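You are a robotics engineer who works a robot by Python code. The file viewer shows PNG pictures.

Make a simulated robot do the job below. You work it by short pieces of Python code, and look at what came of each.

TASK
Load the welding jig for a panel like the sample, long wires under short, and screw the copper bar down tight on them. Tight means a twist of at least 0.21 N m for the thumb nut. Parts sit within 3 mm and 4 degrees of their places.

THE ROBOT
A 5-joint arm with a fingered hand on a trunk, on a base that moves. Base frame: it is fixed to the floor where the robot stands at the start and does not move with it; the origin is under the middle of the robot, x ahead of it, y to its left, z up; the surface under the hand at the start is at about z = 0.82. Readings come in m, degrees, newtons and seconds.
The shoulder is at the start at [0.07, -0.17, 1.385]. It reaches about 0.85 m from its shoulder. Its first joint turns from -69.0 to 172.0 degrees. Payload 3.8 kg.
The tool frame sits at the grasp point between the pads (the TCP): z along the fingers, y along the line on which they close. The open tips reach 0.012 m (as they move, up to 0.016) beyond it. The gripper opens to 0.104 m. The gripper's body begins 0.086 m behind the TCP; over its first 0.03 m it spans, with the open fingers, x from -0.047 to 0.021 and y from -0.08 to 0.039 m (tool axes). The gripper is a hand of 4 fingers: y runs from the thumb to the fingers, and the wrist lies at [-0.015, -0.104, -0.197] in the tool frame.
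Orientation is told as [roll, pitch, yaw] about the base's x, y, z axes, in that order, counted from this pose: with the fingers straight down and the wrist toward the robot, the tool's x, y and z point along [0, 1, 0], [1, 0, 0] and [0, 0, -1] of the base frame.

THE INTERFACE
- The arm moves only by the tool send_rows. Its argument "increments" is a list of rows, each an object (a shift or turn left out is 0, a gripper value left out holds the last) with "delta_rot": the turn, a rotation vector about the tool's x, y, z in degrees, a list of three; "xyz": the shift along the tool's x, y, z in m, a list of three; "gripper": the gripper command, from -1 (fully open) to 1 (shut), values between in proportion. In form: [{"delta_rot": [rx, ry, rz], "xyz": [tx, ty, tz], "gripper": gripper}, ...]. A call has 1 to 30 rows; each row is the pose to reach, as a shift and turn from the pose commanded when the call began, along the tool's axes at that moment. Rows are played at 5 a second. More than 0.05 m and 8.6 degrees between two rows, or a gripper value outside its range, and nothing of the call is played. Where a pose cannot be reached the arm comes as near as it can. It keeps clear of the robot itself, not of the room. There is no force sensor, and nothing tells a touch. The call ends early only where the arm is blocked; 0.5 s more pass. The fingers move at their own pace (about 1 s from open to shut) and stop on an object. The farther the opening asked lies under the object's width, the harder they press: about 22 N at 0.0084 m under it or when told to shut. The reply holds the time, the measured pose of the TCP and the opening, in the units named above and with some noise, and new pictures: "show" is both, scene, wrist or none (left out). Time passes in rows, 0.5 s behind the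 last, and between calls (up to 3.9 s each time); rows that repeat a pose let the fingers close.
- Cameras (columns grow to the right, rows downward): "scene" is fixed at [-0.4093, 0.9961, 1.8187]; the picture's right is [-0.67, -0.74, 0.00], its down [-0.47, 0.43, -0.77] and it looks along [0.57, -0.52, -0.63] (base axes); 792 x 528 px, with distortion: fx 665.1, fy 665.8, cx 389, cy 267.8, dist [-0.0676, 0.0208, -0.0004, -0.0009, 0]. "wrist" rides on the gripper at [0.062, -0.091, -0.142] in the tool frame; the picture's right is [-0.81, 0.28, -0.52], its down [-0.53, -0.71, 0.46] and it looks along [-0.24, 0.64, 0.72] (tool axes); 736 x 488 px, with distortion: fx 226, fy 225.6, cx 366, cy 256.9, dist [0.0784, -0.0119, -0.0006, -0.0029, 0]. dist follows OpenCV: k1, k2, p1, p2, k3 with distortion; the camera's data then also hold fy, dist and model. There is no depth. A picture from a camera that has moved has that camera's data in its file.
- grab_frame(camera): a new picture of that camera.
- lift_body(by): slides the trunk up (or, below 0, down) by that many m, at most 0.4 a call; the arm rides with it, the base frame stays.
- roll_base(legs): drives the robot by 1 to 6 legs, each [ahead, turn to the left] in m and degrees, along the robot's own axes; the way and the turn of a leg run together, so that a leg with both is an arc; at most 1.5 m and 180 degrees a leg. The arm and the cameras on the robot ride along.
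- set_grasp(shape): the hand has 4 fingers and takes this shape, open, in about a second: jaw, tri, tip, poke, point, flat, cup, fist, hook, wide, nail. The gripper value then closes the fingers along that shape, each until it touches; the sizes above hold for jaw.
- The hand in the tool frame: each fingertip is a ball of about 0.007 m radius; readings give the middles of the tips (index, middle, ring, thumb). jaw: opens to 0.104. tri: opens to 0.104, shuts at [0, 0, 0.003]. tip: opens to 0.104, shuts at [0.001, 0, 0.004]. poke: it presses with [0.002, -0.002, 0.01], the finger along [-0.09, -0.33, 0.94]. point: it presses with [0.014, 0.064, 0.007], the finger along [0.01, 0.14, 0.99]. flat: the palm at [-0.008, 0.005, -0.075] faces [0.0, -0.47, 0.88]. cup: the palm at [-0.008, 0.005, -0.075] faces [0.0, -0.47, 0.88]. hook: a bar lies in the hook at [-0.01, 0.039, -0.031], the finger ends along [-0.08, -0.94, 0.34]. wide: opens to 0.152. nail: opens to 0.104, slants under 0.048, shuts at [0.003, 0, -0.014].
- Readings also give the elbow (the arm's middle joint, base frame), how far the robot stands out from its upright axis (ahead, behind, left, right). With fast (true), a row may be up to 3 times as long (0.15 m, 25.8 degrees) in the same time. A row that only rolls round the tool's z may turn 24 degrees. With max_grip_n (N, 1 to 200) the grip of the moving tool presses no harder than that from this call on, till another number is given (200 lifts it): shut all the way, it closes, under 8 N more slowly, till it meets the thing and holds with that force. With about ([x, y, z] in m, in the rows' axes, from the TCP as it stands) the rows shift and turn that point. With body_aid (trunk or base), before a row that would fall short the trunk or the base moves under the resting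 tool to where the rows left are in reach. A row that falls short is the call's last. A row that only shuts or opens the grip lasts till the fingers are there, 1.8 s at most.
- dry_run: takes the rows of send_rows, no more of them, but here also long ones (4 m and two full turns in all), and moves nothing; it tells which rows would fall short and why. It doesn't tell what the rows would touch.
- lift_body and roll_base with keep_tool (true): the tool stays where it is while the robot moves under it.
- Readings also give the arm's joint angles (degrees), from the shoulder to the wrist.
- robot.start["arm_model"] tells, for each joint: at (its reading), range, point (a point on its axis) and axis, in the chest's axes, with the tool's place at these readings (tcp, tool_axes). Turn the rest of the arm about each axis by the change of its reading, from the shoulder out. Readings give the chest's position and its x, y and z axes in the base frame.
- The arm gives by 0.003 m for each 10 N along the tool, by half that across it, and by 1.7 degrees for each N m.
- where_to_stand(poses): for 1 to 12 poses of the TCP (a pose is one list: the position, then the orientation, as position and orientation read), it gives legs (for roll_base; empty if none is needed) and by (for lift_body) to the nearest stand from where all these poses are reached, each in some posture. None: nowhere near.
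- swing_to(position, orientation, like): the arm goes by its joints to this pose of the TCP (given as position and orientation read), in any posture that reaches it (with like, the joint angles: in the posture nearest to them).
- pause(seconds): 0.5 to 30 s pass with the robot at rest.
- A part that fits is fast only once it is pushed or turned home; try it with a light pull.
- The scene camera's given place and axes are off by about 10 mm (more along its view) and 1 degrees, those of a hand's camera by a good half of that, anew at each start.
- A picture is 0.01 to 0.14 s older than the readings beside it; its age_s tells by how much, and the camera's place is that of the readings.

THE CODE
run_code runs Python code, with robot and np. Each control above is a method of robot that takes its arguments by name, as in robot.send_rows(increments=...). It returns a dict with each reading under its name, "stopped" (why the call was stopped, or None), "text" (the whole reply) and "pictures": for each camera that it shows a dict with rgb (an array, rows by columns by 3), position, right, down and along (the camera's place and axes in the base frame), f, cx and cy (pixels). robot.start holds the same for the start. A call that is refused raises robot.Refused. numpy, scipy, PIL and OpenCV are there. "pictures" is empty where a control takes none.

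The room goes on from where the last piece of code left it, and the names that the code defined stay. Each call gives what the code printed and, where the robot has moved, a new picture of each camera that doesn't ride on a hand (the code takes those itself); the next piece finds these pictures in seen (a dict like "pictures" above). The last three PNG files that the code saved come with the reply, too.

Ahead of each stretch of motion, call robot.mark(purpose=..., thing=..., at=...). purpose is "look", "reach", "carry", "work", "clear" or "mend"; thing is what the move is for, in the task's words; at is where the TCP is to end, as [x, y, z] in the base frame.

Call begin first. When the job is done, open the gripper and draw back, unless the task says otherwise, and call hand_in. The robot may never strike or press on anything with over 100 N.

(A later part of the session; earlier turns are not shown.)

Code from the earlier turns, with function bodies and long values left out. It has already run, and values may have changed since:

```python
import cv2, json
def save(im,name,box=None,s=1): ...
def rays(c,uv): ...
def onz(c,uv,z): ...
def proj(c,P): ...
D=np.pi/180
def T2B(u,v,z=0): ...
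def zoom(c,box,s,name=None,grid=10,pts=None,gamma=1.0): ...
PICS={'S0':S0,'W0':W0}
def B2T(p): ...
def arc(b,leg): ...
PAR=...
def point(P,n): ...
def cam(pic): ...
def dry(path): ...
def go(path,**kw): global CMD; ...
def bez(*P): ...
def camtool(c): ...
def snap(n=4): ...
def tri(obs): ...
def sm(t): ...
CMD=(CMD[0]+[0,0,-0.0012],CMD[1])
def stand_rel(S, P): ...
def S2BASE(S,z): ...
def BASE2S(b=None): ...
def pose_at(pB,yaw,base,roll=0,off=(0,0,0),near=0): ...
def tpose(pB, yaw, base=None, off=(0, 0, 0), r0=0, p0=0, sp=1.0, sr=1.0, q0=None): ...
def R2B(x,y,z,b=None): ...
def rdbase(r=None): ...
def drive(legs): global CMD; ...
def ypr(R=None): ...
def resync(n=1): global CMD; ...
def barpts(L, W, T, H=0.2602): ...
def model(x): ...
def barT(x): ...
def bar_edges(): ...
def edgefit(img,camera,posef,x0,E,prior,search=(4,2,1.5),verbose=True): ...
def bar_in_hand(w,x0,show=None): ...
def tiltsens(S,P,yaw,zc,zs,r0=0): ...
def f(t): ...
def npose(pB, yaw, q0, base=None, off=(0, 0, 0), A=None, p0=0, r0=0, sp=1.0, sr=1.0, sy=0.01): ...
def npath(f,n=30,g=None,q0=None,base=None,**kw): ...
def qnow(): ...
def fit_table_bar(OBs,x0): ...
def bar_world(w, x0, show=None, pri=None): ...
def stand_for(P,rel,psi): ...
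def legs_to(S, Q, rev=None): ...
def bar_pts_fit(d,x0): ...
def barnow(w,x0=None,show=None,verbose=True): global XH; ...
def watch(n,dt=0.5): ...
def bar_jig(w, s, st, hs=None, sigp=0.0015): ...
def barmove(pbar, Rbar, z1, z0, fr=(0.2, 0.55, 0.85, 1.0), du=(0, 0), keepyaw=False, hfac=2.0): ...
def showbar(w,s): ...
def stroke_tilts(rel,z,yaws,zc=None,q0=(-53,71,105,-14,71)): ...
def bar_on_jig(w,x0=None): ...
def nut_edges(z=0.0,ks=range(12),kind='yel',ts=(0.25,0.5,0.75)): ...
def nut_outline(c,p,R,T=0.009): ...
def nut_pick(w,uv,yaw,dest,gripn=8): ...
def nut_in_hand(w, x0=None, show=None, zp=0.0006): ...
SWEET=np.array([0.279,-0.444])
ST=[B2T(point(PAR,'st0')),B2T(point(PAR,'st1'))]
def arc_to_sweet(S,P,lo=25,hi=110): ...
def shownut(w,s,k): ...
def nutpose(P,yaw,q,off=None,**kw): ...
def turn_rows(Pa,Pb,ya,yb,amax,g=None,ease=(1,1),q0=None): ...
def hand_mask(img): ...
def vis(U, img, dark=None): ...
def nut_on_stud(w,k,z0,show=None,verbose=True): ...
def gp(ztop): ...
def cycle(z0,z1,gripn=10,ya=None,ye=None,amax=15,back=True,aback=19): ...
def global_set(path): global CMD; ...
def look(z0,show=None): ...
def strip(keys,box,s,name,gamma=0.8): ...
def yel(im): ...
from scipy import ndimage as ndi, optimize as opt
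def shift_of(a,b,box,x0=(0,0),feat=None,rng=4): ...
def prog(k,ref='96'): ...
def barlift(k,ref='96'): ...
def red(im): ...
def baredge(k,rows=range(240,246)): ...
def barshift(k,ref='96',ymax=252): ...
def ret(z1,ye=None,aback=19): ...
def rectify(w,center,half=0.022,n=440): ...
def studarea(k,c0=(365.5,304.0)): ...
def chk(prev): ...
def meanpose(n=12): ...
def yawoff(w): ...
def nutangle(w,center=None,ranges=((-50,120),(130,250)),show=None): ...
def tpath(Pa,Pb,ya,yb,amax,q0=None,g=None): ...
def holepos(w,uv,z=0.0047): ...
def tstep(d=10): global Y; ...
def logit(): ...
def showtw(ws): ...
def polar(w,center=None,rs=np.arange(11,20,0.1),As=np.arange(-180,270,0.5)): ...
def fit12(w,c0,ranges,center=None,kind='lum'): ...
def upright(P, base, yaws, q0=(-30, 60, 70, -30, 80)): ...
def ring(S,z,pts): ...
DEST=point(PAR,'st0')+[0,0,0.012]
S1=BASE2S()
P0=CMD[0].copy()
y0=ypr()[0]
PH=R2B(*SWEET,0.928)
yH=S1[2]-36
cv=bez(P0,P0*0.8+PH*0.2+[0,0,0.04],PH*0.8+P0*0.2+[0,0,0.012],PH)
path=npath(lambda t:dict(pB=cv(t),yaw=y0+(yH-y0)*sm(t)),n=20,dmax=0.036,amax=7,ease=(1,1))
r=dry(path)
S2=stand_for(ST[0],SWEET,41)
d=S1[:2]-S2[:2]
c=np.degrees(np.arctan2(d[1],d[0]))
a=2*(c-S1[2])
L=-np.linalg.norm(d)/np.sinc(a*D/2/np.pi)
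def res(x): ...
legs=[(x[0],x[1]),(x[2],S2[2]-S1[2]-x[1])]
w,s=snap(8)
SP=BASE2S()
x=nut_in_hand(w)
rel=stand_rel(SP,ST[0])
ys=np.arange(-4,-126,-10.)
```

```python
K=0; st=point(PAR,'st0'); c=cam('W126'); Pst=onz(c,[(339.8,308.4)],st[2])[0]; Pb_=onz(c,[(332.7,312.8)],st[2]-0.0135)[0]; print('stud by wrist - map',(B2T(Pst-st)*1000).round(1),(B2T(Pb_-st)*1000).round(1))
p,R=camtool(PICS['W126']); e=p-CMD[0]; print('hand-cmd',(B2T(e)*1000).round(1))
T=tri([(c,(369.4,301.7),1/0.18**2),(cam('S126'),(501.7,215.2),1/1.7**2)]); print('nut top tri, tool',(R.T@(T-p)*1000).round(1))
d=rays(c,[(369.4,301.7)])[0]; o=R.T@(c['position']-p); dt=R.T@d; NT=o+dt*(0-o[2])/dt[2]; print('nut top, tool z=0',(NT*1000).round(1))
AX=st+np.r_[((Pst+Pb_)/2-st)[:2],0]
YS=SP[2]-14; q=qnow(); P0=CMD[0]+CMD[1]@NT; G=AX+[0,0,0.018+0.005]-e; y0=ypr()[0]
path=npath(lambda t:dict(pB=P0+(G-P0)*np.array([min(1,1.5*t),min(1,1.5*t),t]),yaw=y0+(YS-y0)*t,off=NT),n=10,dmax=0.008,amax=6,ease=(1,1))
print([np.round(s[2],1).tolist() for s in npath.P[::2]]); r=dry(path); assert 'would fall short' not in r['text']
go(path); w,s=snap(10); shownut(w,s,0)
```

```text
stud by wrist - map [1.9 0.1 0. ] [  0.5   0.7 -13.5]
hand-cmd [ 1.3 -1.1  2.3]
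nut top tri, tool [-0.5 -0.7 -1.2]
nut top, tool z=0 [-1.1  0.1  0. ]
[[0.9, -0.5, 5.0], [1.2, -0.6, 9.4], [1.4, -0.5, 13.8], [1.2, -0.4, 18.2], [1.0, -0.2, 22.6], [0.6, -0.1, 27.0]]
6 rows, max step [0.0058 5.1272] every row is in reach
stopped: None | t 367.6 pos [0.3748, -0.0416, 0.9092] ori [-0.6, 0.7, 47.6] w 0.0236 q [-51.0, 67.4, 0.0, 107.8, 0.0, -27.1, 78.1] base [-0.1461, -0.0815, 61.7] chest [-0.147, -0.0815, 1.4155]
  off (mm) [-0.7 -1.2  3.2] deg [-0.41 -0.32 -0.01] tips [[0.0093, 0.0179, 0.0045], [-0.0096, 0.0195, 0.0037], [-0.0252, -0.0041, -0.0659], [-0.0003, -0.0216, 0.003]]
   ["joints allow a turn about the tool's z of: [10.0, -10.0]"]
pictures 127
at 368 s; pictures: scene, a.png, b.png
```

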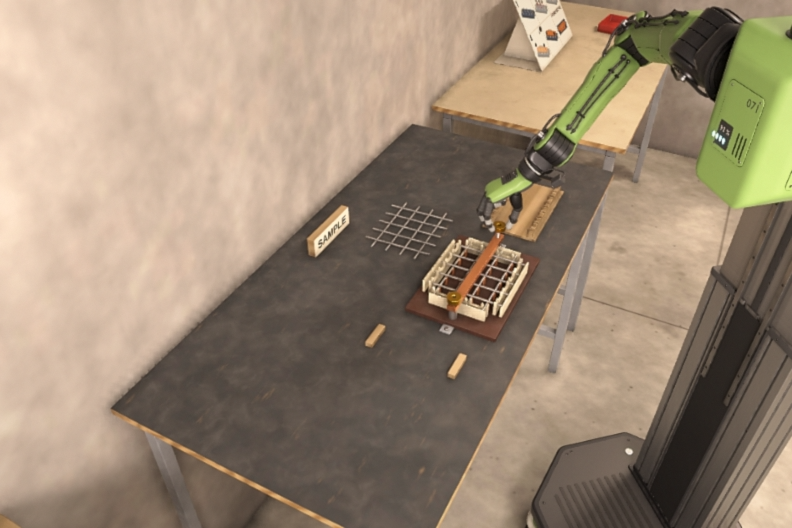

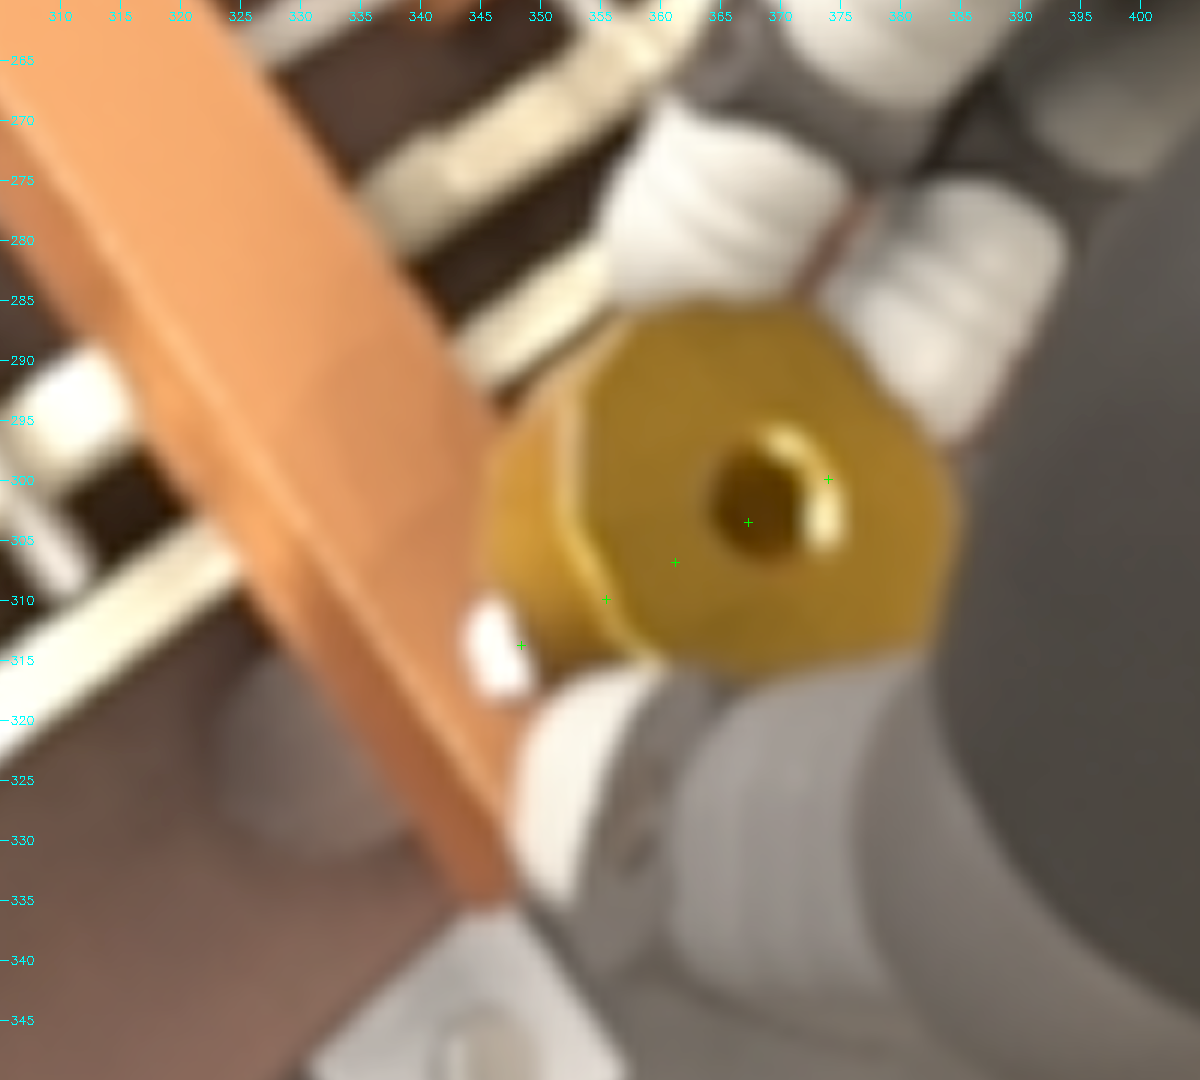

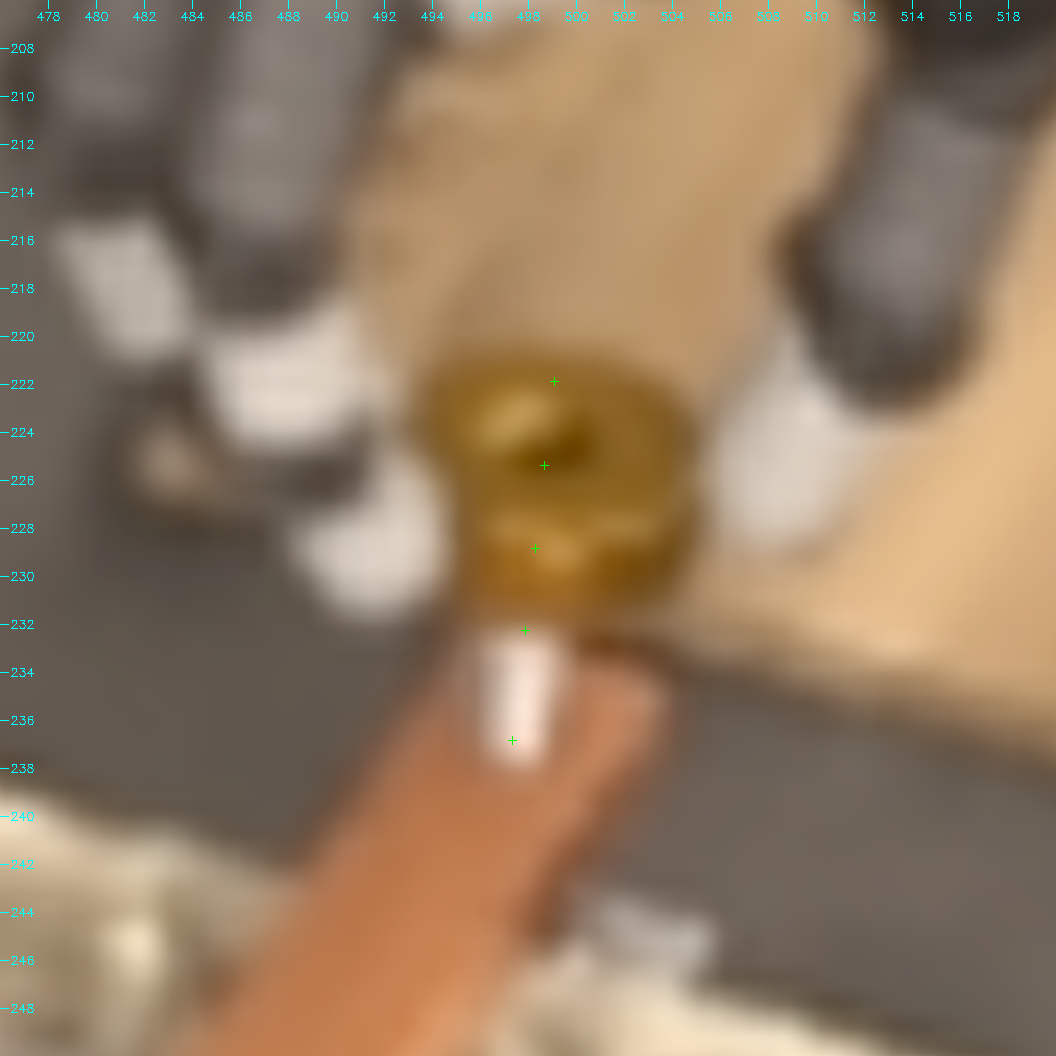

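```python
c=cam('W127'); p,R=camtool(PICS['W127']); e=p-CMD[0]
T=tri([(c,(369.4,301.8),1/0.18**2),(cam('S127'),(499.1,224.1),1/1.7**2)]); print('nut top - stud top',(B2T(T-st)*1000).round(1),'tool',(R.T@(T-p)*1000).round(1),'hand-cmd',(B2T(e)*1000).round(1))
print('by tool z=0',(B2T(p+R@NT-st)*1000).round(1), 'resid',proj(c,[T]),proj(cam('S127'),[T]))
Pb_=onz(c,[(348.0,313.5)],st[2]-0.0135)[0]; print('stud foot',(B2T(Pb_-st)*1000).round(1))
x=nut_in_hand('W127',show='a.png')
for k in ('W91','W92','W93','W94'):
    if k in PICS: 
        pp,RR=camtool(PICS[k]); print(k,(B2T(pp-point(PAR,'st1'))*1000).round(1))
```

```text
nut top - stud top [-0.6  0.5 24.4] tool [-0.7 -0.6 -1. ] hand-cmd [ 0.2 -1.   2.7]
by tool z=0 [ 0.2  0.5 23.5] resid [[369.3973 301.8012]] [[499.0466 224.0266]]
stud foot [ -0.2   0.4 -13.5]
nut in hand [-1.66 -0.14  0.04] tilt [5.1 0.7] turn 2.9 res 0.25
W91 [-2.1  1.2 14.6]
W92 [-1.1  0.6  9.7]
W93 [0.3 0.6 9.7]
W94 [-1.6  1.9 10.2]
at 368 s; pictures: a.png
```

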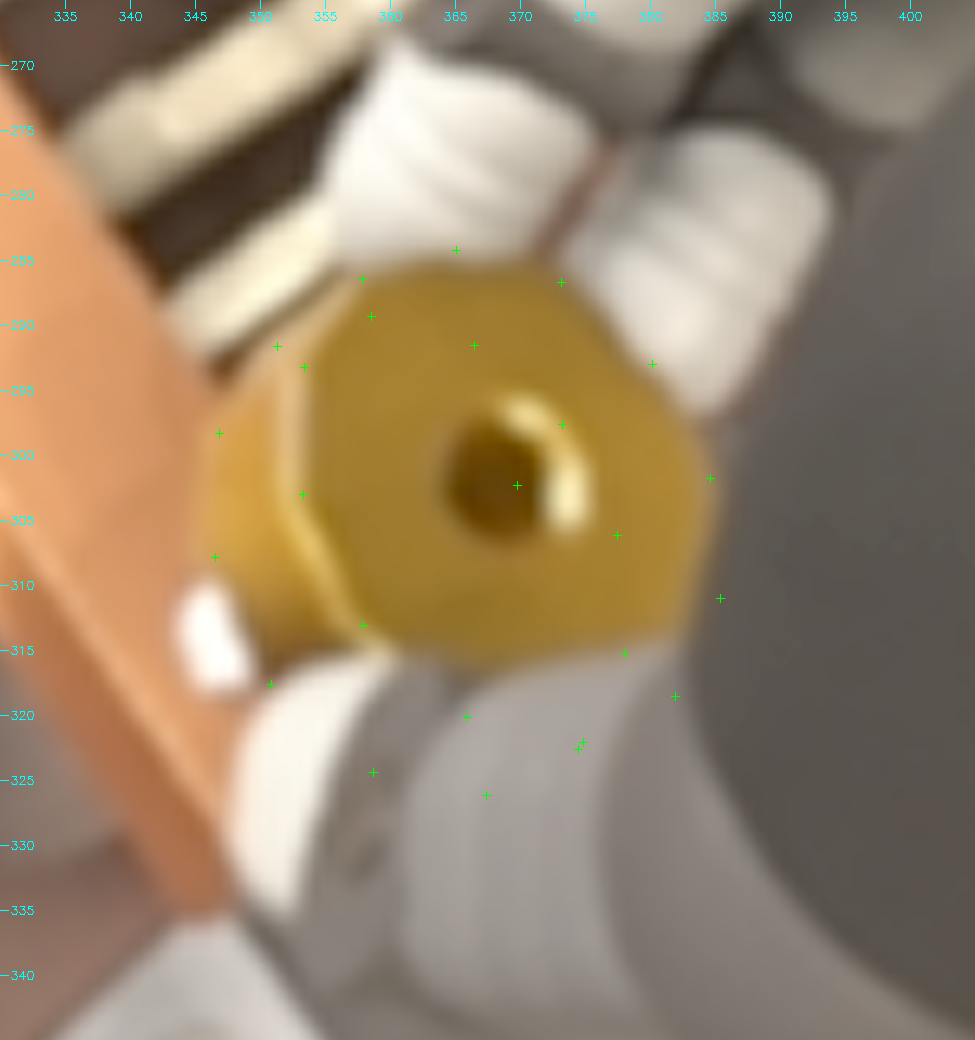

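```python
NT=np.array([-0.0008,-0.0004,-0.0006]); AX=st+T2B(0,0.0003,0)
q=qnow(); P0=CMD[0]+CMD[1]@NT; cur=p+R@NT; dxy=np.r_[(AX-cur)[:2],0]; dz=(AX[2]+0.0105)-cur[2]; print(B2T(dxy)*1000,dz)
path=[]
for t in (0.2,0.42,0.64,0.85,1.0):
    s=npose(P0+dxy*min(1,t*4)+[0,0,dz*t],YS,q,off=NT); path.append((s[0],s[1],None))
robot.mark(purpose='carry',thing='second thumb nut',at=np.array(path[-1][0]).tolist())
go(path); w,s=snap(10); shownut(w,s,0); print(yawoff(w)); p,R=camtool(PICS[w]); print((B2T(p+R@NT-st)*1000).round(1))
```

```text
[ 0.3764 -0.202   0.    ] -0.013582997996186563
stopped: None | t 369.1 pos [0.3768, -0.0427, 0.8958] ori [-0.4, -1.1, 47.7] w 0.0242 q [-48.0, 61.7, 0.0, 105.2, 0.0, -25.3, 72.2] base [-0.1461, -0.0815, 61.7] chest [-0.1471, -0.0815, 1.4156]
  off (mm) [ 0.9 -2.3  3.3] deg [-0.37 -0.16  0.08] tips [[0.0093, 0.0179, 0.0045], [-0.0088, 0.0194, 0.0039], [-0.0252, -0.0041, -0.0659], [-0.0003, -0.0216, 0.003]]
   ["joints allow a turn about the tool's z of: [10.0, 0.0]"]
pictures 128
(array([-0.38, -0.19,  0.01]), array([ 0.1, -1.4,  3.2]))
[-0.1 -0.1 11. ]
at 369 s; pictures: scene, a.png, b.png
```

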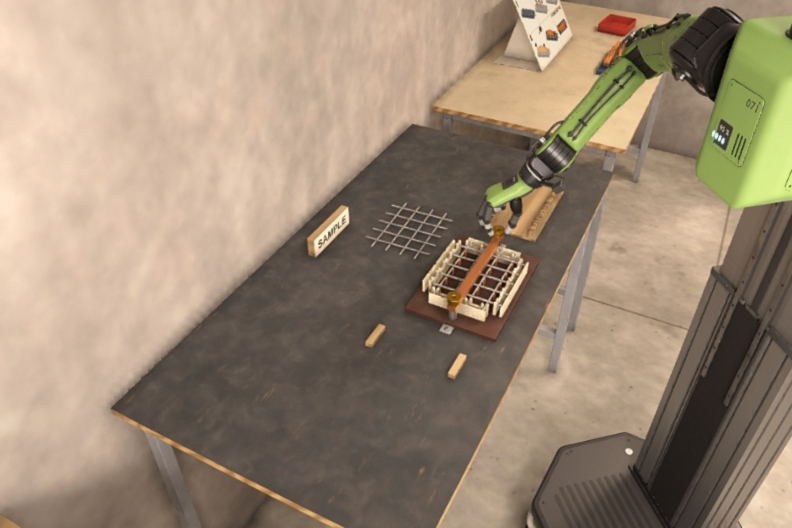

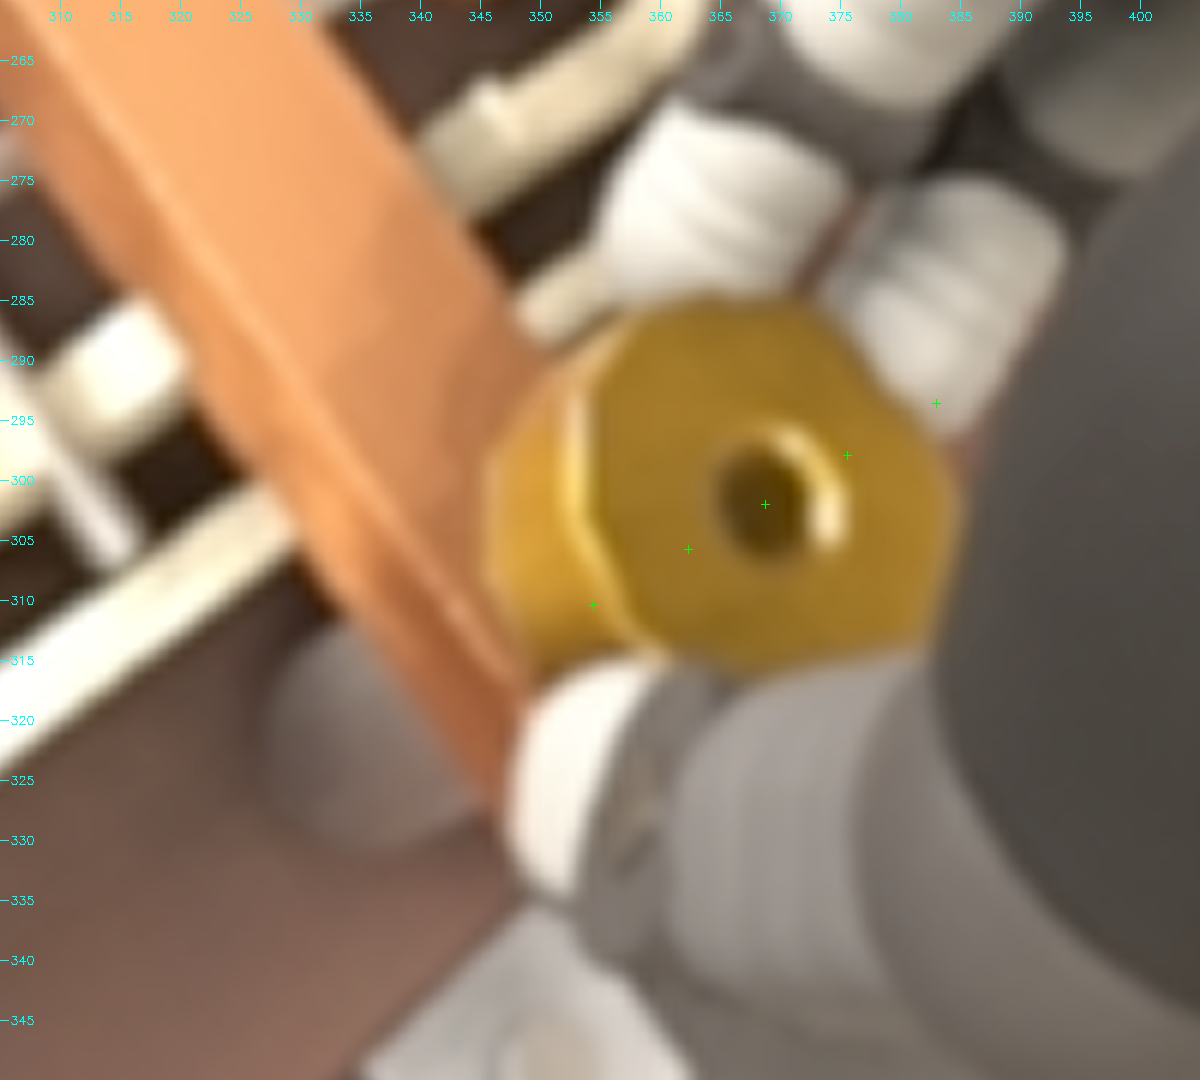

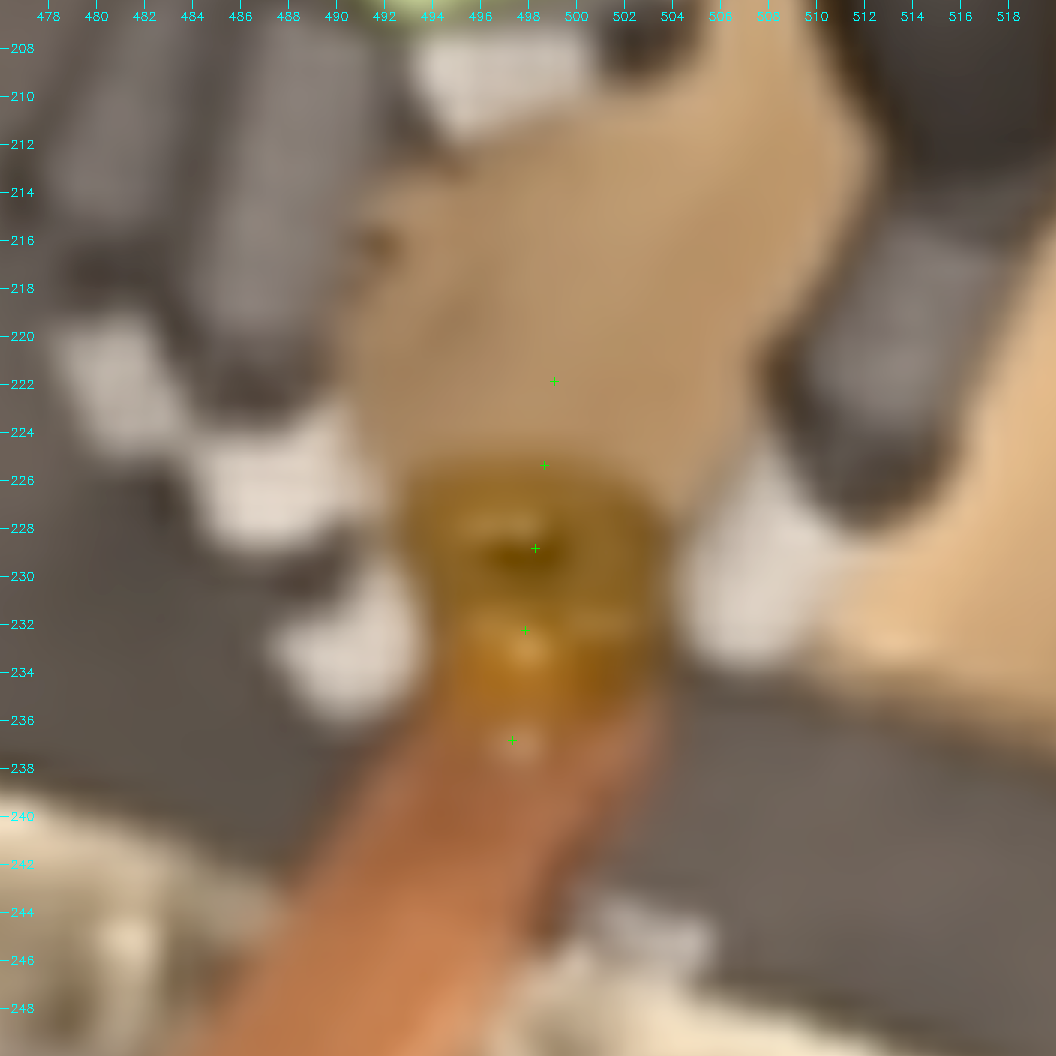

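```python
YA=SP[2]-8; YE=SP[2]-122; EE=np.array([0.0005,-0.0012,0.0022]); OFFN=np.array([-0.0004,-0.0005,-0.0003])
off=OFFN+[0,0,0.005]; Pn=CMD[0]+CMD[1]@off; print((B2T(Pn-gp(0.0097))*1000).round(1))
a=npath(lambda t:dict(pB=Pn+(gp(0.0088)-Pn)*min(1,2.5*t),yaw=YS+(YE-YS)*t,off=off),n=14,dmax=0.04,amax=8.3,ease=(1,1))
r=dry(a); assert 'would fall short' not in r['text']
robot.mark(purpose='work',thing='second thumb nut',at=gp(0.005).tolist())
go(a); w1,s1=snap(6); print(yawoff(w1))
ret(0.0094); w,s=snap(10); print(yawoff(w)); shownut(w,s,0)
zoom(PICS[w1],(320,260,410,350),10,'c.png',10,gamma=0.7)
```

```text
[ 0.1  0.2 -0. ]
15 rows, max step [0.0002 8.1317] every row is in reach
stopped: None | t 372.4 pos [0.3777, -0.0412, 0.8943] ori [0.4, -1.3, -60.5] w 0.0229 q [-10.9, 32.4, 0.0, 99.7, 0.0, -109.4, 122.5] base [-0.1461, -0.0815, 61.7] chest [-0.1454, -0.0796, 1.4147]
  off (mm) [1.3 0.2 2.7] deg [-0.01 -0.1  -0.11] tips [[0.0093, 0.0179, 0.0045], [-0.0088, 0.0194, 0.0039], [-0.0252, -0.0041, -0.0659], [-0.0003, -0.0216, 0.003]]
   ["joints allow a turn about the tool's z of: [0.0, 0.0]"]
pictures 129
(array([-0.  , -0.17, -0.07]), array([ 2.1, -0.8,  2.9]))
pictures 130
(array([-0.3 , -0.27,  0.04]), array([-0.8, -1.9,  2.9]))
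at 376 s; pictures: scene, a.png, b.png, c.png
```

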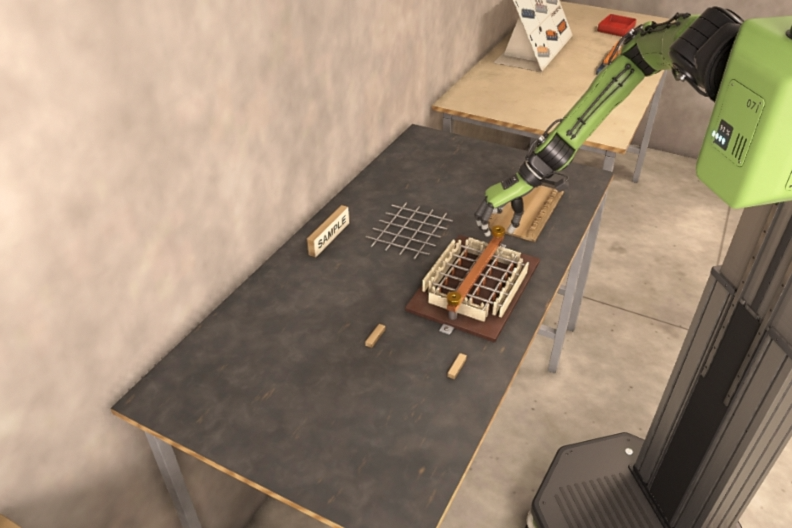

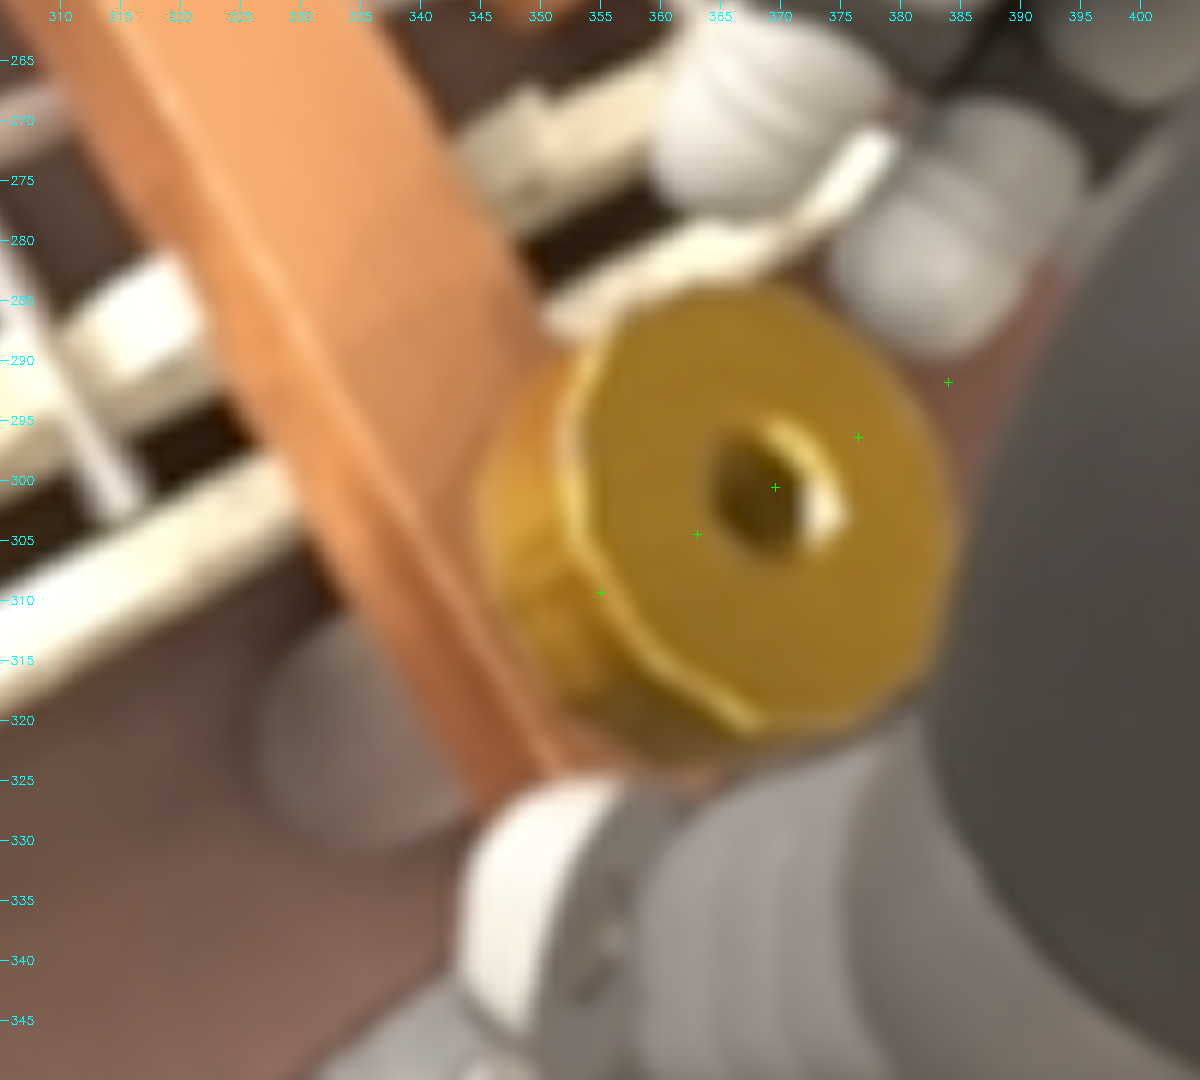

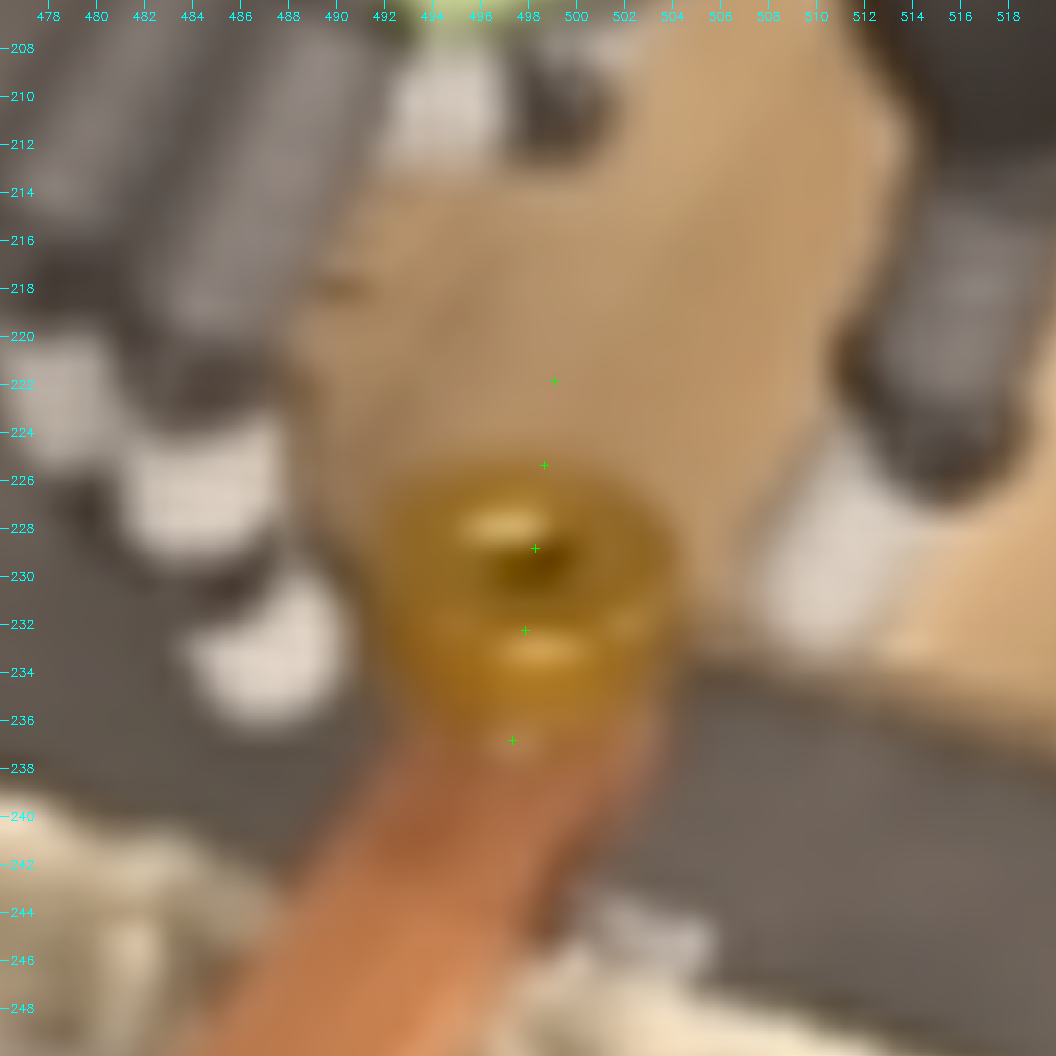

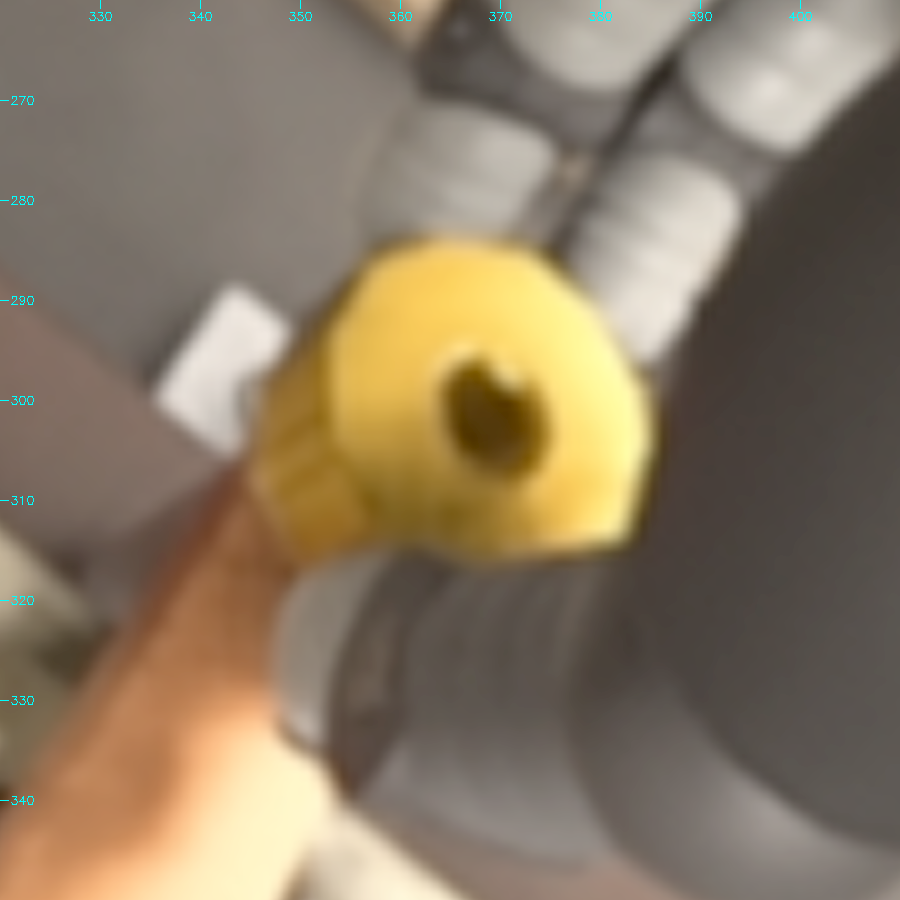

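```python
ZN=0.0094; RUN=[130]; ZT=0.0100
def prog2(k):
    b,_=shift_of(PICS['S130']['rgb'],PICS[f'S{k}']['rgb'],(494,223,503,232),feat=yel,rng=2)
    a,cc=nutangle(f'W{k}',center=AX+[0,0,ZT],ranges=((-50,60),(100,230))); print(k,'down mm %.2f'%(b[1]/0.345),b.round(2),'angle',a,cc)
prog2(130)
for i in range(5):
    r=cycle(ZN,ZN-0.0005); ZN-=0.0004; ZT-=0.0004
    w,s=snap(8); RUN.append(int(w[1:])); prog2(RUN[-1])
def showrun(ks):
    ims=[rectify(f'W{j}',AX+[0,0,ZT],n=280) for j in ks]
    for im,j in zip(ims,ks): cv2.putText(im,str(j),(5,15),0,0.5,(0,255,255),1)
    save(np.hstack(ims),'a.png'); strip([f'S{j}' for j in ks],(484,216,512,246),10,'b.png')
showrun(RUN)
```

```text
130 down mm 0.00 [0. 0.] angle [26.8  5.1  7.2  1.3] [0.1 0.3]
21 rows 6.1 s stopped None w 0.0412 off [ 0.1 -0.9  3. ] [-0.2 -0.1  0.2]
pictures 131
131 down mm 0.35 [-0.04  0.12] angle [ 9.   1.7 13.8  0.6] [1.8 1.2]
21 rows 5.9 s stopped None w 0.0433 off [-0.1 -1.1  3.3] [-0.3 -0.1  0.2]
pictures 132
132 down mm 0.53 [0.1  0.18] angle [4.8 2.4 0.4 2.5] [2.1 1.4]
21 rows 6.5 s stopped None w 0.041 off [-0.4  0.2  3. ] [-0.2 -0.3  0.2]
pictures 133
133 down mm 1.12 [-0.16  0.39] angle [0.1 4.9 8.  2.5] [1.1 0.9]
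21 rows 6.1 s stopped None w 0.0421 off [ 0.5 -0.9  3.1] [-0.2 -0.3  0.2]
pictures 134
134 down mm 1.37 [-0.13  0.47] angle [ 1.   6.2 18.2  2.2] [2.2 0.9]
21 rows 6.5 s stopped None w 0.0413 off [ 0.7 -1.   3.1] [-0.2 -0.2  0.4]
pictures 135
135 down mm 2.00 [-0.07  0.69] angle [ 1.6  5.6 21.7  2.2] [2.1 1.2]
at 407 s; pictures: scene, a.png, b.png
```

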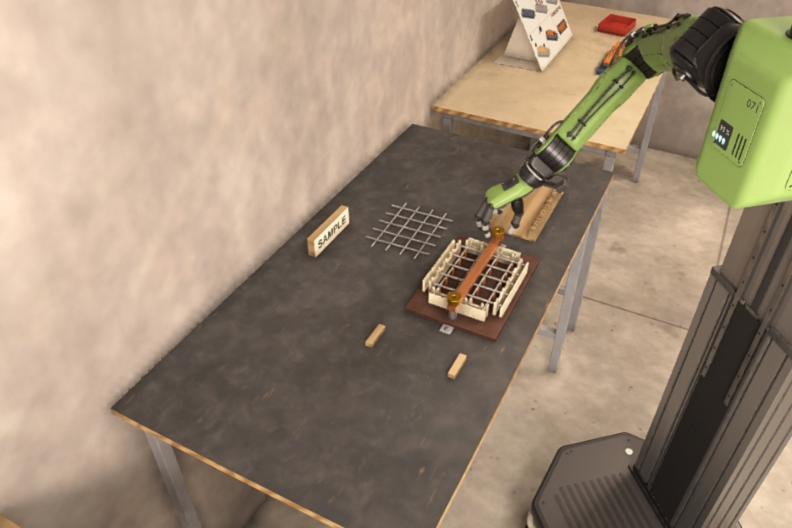

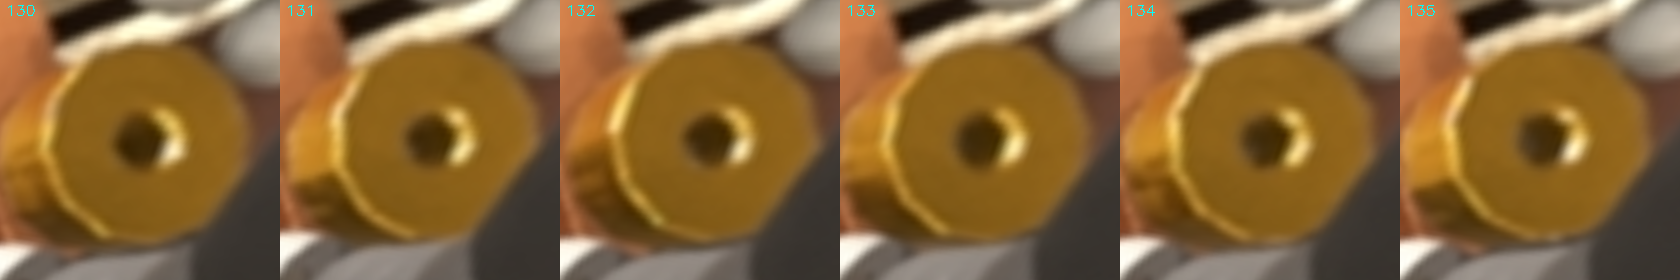

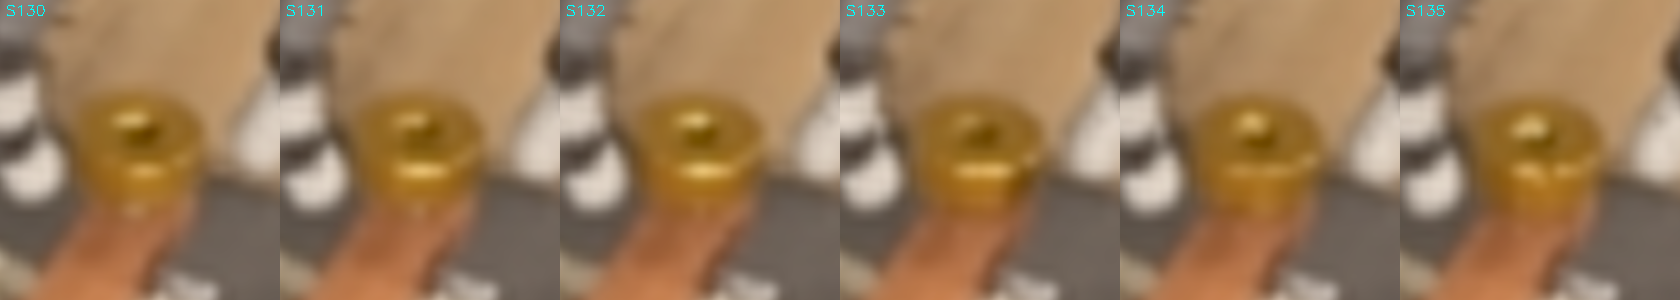

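```python
def prog2(k,z=None):
    b,_=shift_of(PICS['S130']['rgb'],PICS[f'S{k}']['rgb'],(494,223,503,232),feat=yel,rng=2)
    a,cc=nutangle(f'W{k}',center=AX+[0,0,ZT if z is None else z],ranges=((-20,15),(145,250))); print(k,'down mm %.2f'%(b[1]/0.345),b.round(2),'angle',a[2:],cc); return b[1]/0.345,a[2]
for i,k in enumerate(RUN): prog2(k,0.010-0.0004*i)
for i in range(5):
    r=cycle(ZN,ZN-0.0005); ZN-=0.0004; ZT-=0.0004
    w,s=snap(8); RUN.append(int(w[1:])); prog2(RUN[-1])
showrun(RUN[-6:])
```

```text
130 down mm 0.00 [0. 0.] angle [6.8 1.9] [-0.7 -0.3]
131 down mm 0.35 [-0.04  0.12] angle [15.9  1.9] [ 0.6 -0.2]
132 down mm 0.53 [0.1  0.18] angle [25.5  1.7] [1.6 0.2]
133 down mm 1.12 [-0.16  0.39] angle [5.5 2. ] [0.6 0.1]
134 down mm 1.37 [-0.13  0.47] angle [16.  2.] [1.4 0.2]
135 down mm 2.00 [-0.07  0.69] angle [21.2  2. ] [0.5 0.4]
21 rows 5.8 s stopped None w 0.0416 off [ 0.1 -0.5  3.7] [-0.3 -0.3  0.3]
pictures 136
136 down mm 2.48 [0.03 0.86] angle [3.9 1.7] [1.4 0.7]
21 rows 6.3 s stopped None w 0.0412 off [ 0.8 -0.6  2.7] [-0.1 -0.2  0.5]
pictures 137
137 down mm 2.37 [-0.32  0.82] angle [13.   1.7] [0.9 1.5]
21 rows 5.8 s stopped None w 0.0409 off [ 0.4 -0.4  2.9] [-0.2 -0.2  0.1]
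pictures 138
138 down mm 2.96 [-0.18  1.02] angle [18.9  1.9] [0.1 0.6]
21 rows 5.9 s stopped None w 0.0418 off [-1.2  0.2  2.5] [-0.2 -0.3  0.4]
pictures 139
139 down mm 3.26 [-0.27  1.12] angle [28.1  1.6] [ 0.  -0.4]
21 rows 5.8 s stopped None w 0.0418 off [-0.2 -0.8  1. ] [-0.3 -0.4  0.3]
pictures 140
140 down mm 4.00 [-0.19  1.38] angle [11.1  1.9] [0.2 0.1]
at 437 s; pictures: scene, a.png, b.png
```

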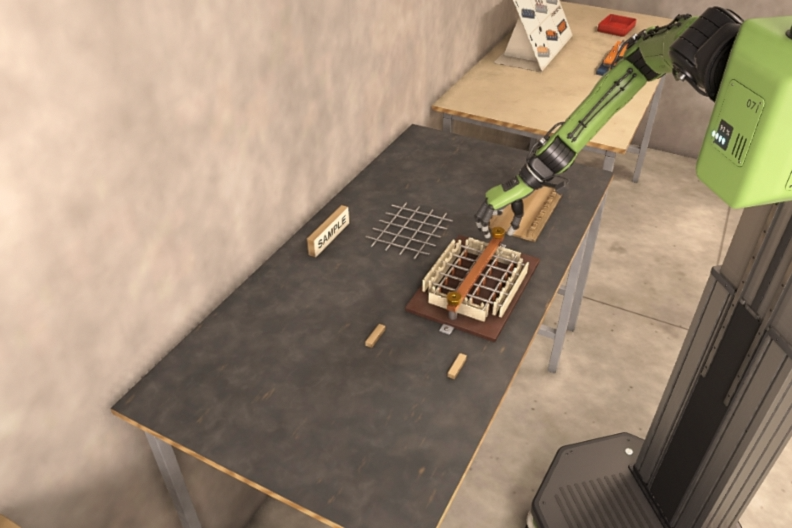

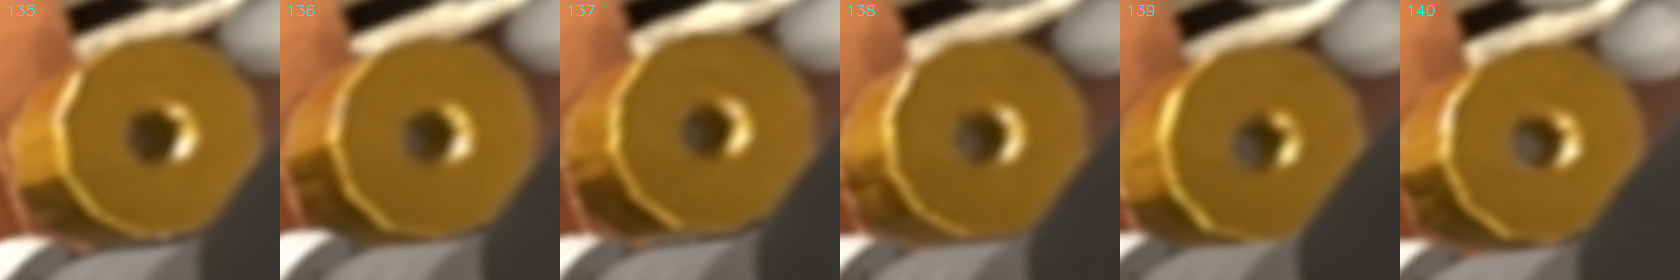

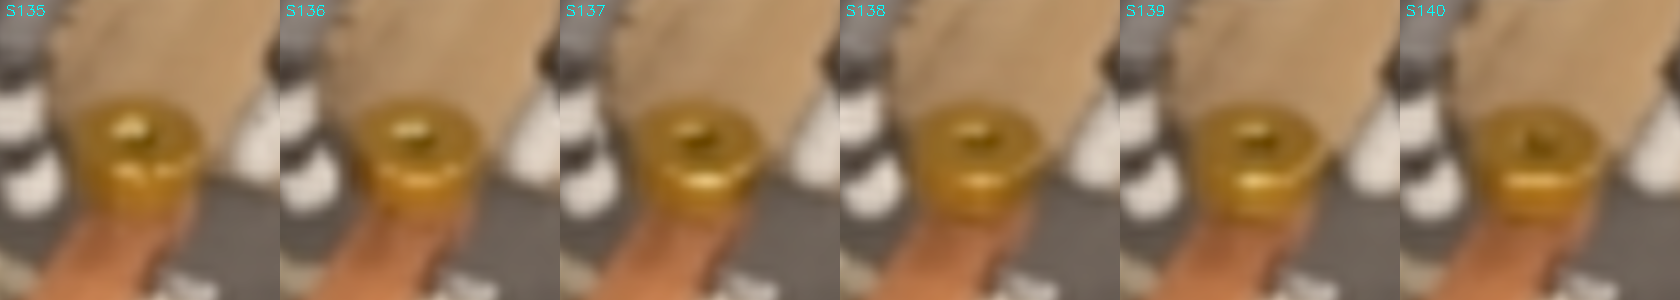

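```python
prev=11.1
for i in range(2):
    r=cycle(ZN,ZN-0.0005); ZN-=0.0004; ZT-=0.0004
    w,s=snap(10); RUN.append(int(w[1:])); dn,an=prog2(RUN[-1]); inc=(an-prev+6)%30-6; prev=an; print('step',round(inc,1),yawoff(w))
    if not 3<inc<15: break
showrun(RUN[-5:])
```

```text
21 rows 6.3 s stopped None w 0.041 off [-0.3 -0.5  1.1] [-0.2 -0.2  0.2]
pictures 141
141 down mm 4.12 [-0.13  1.42] angle [17.8  2.2] [ 0.2 -0.3]
step 6.7 (array([-0.18, -0.2 ,  0.19]), array([ 0.2, -0.6,  1.6]))
21 rows 6.0 s stopped None w 0.0425 off [ 0.1 -0.8  2.7] [-0.2 -0.2  0.1]
pictures 142
142 down mm 4.80 [-0.16  1.65] angle [29.6  1.9] [1.3 0.1]
step 11.8 (array([-0.15, -0.13,  0.06]), array([ 1.1, -1.4,  2.5]))
at 449 s; pictures: scene, a.png, b.png
```

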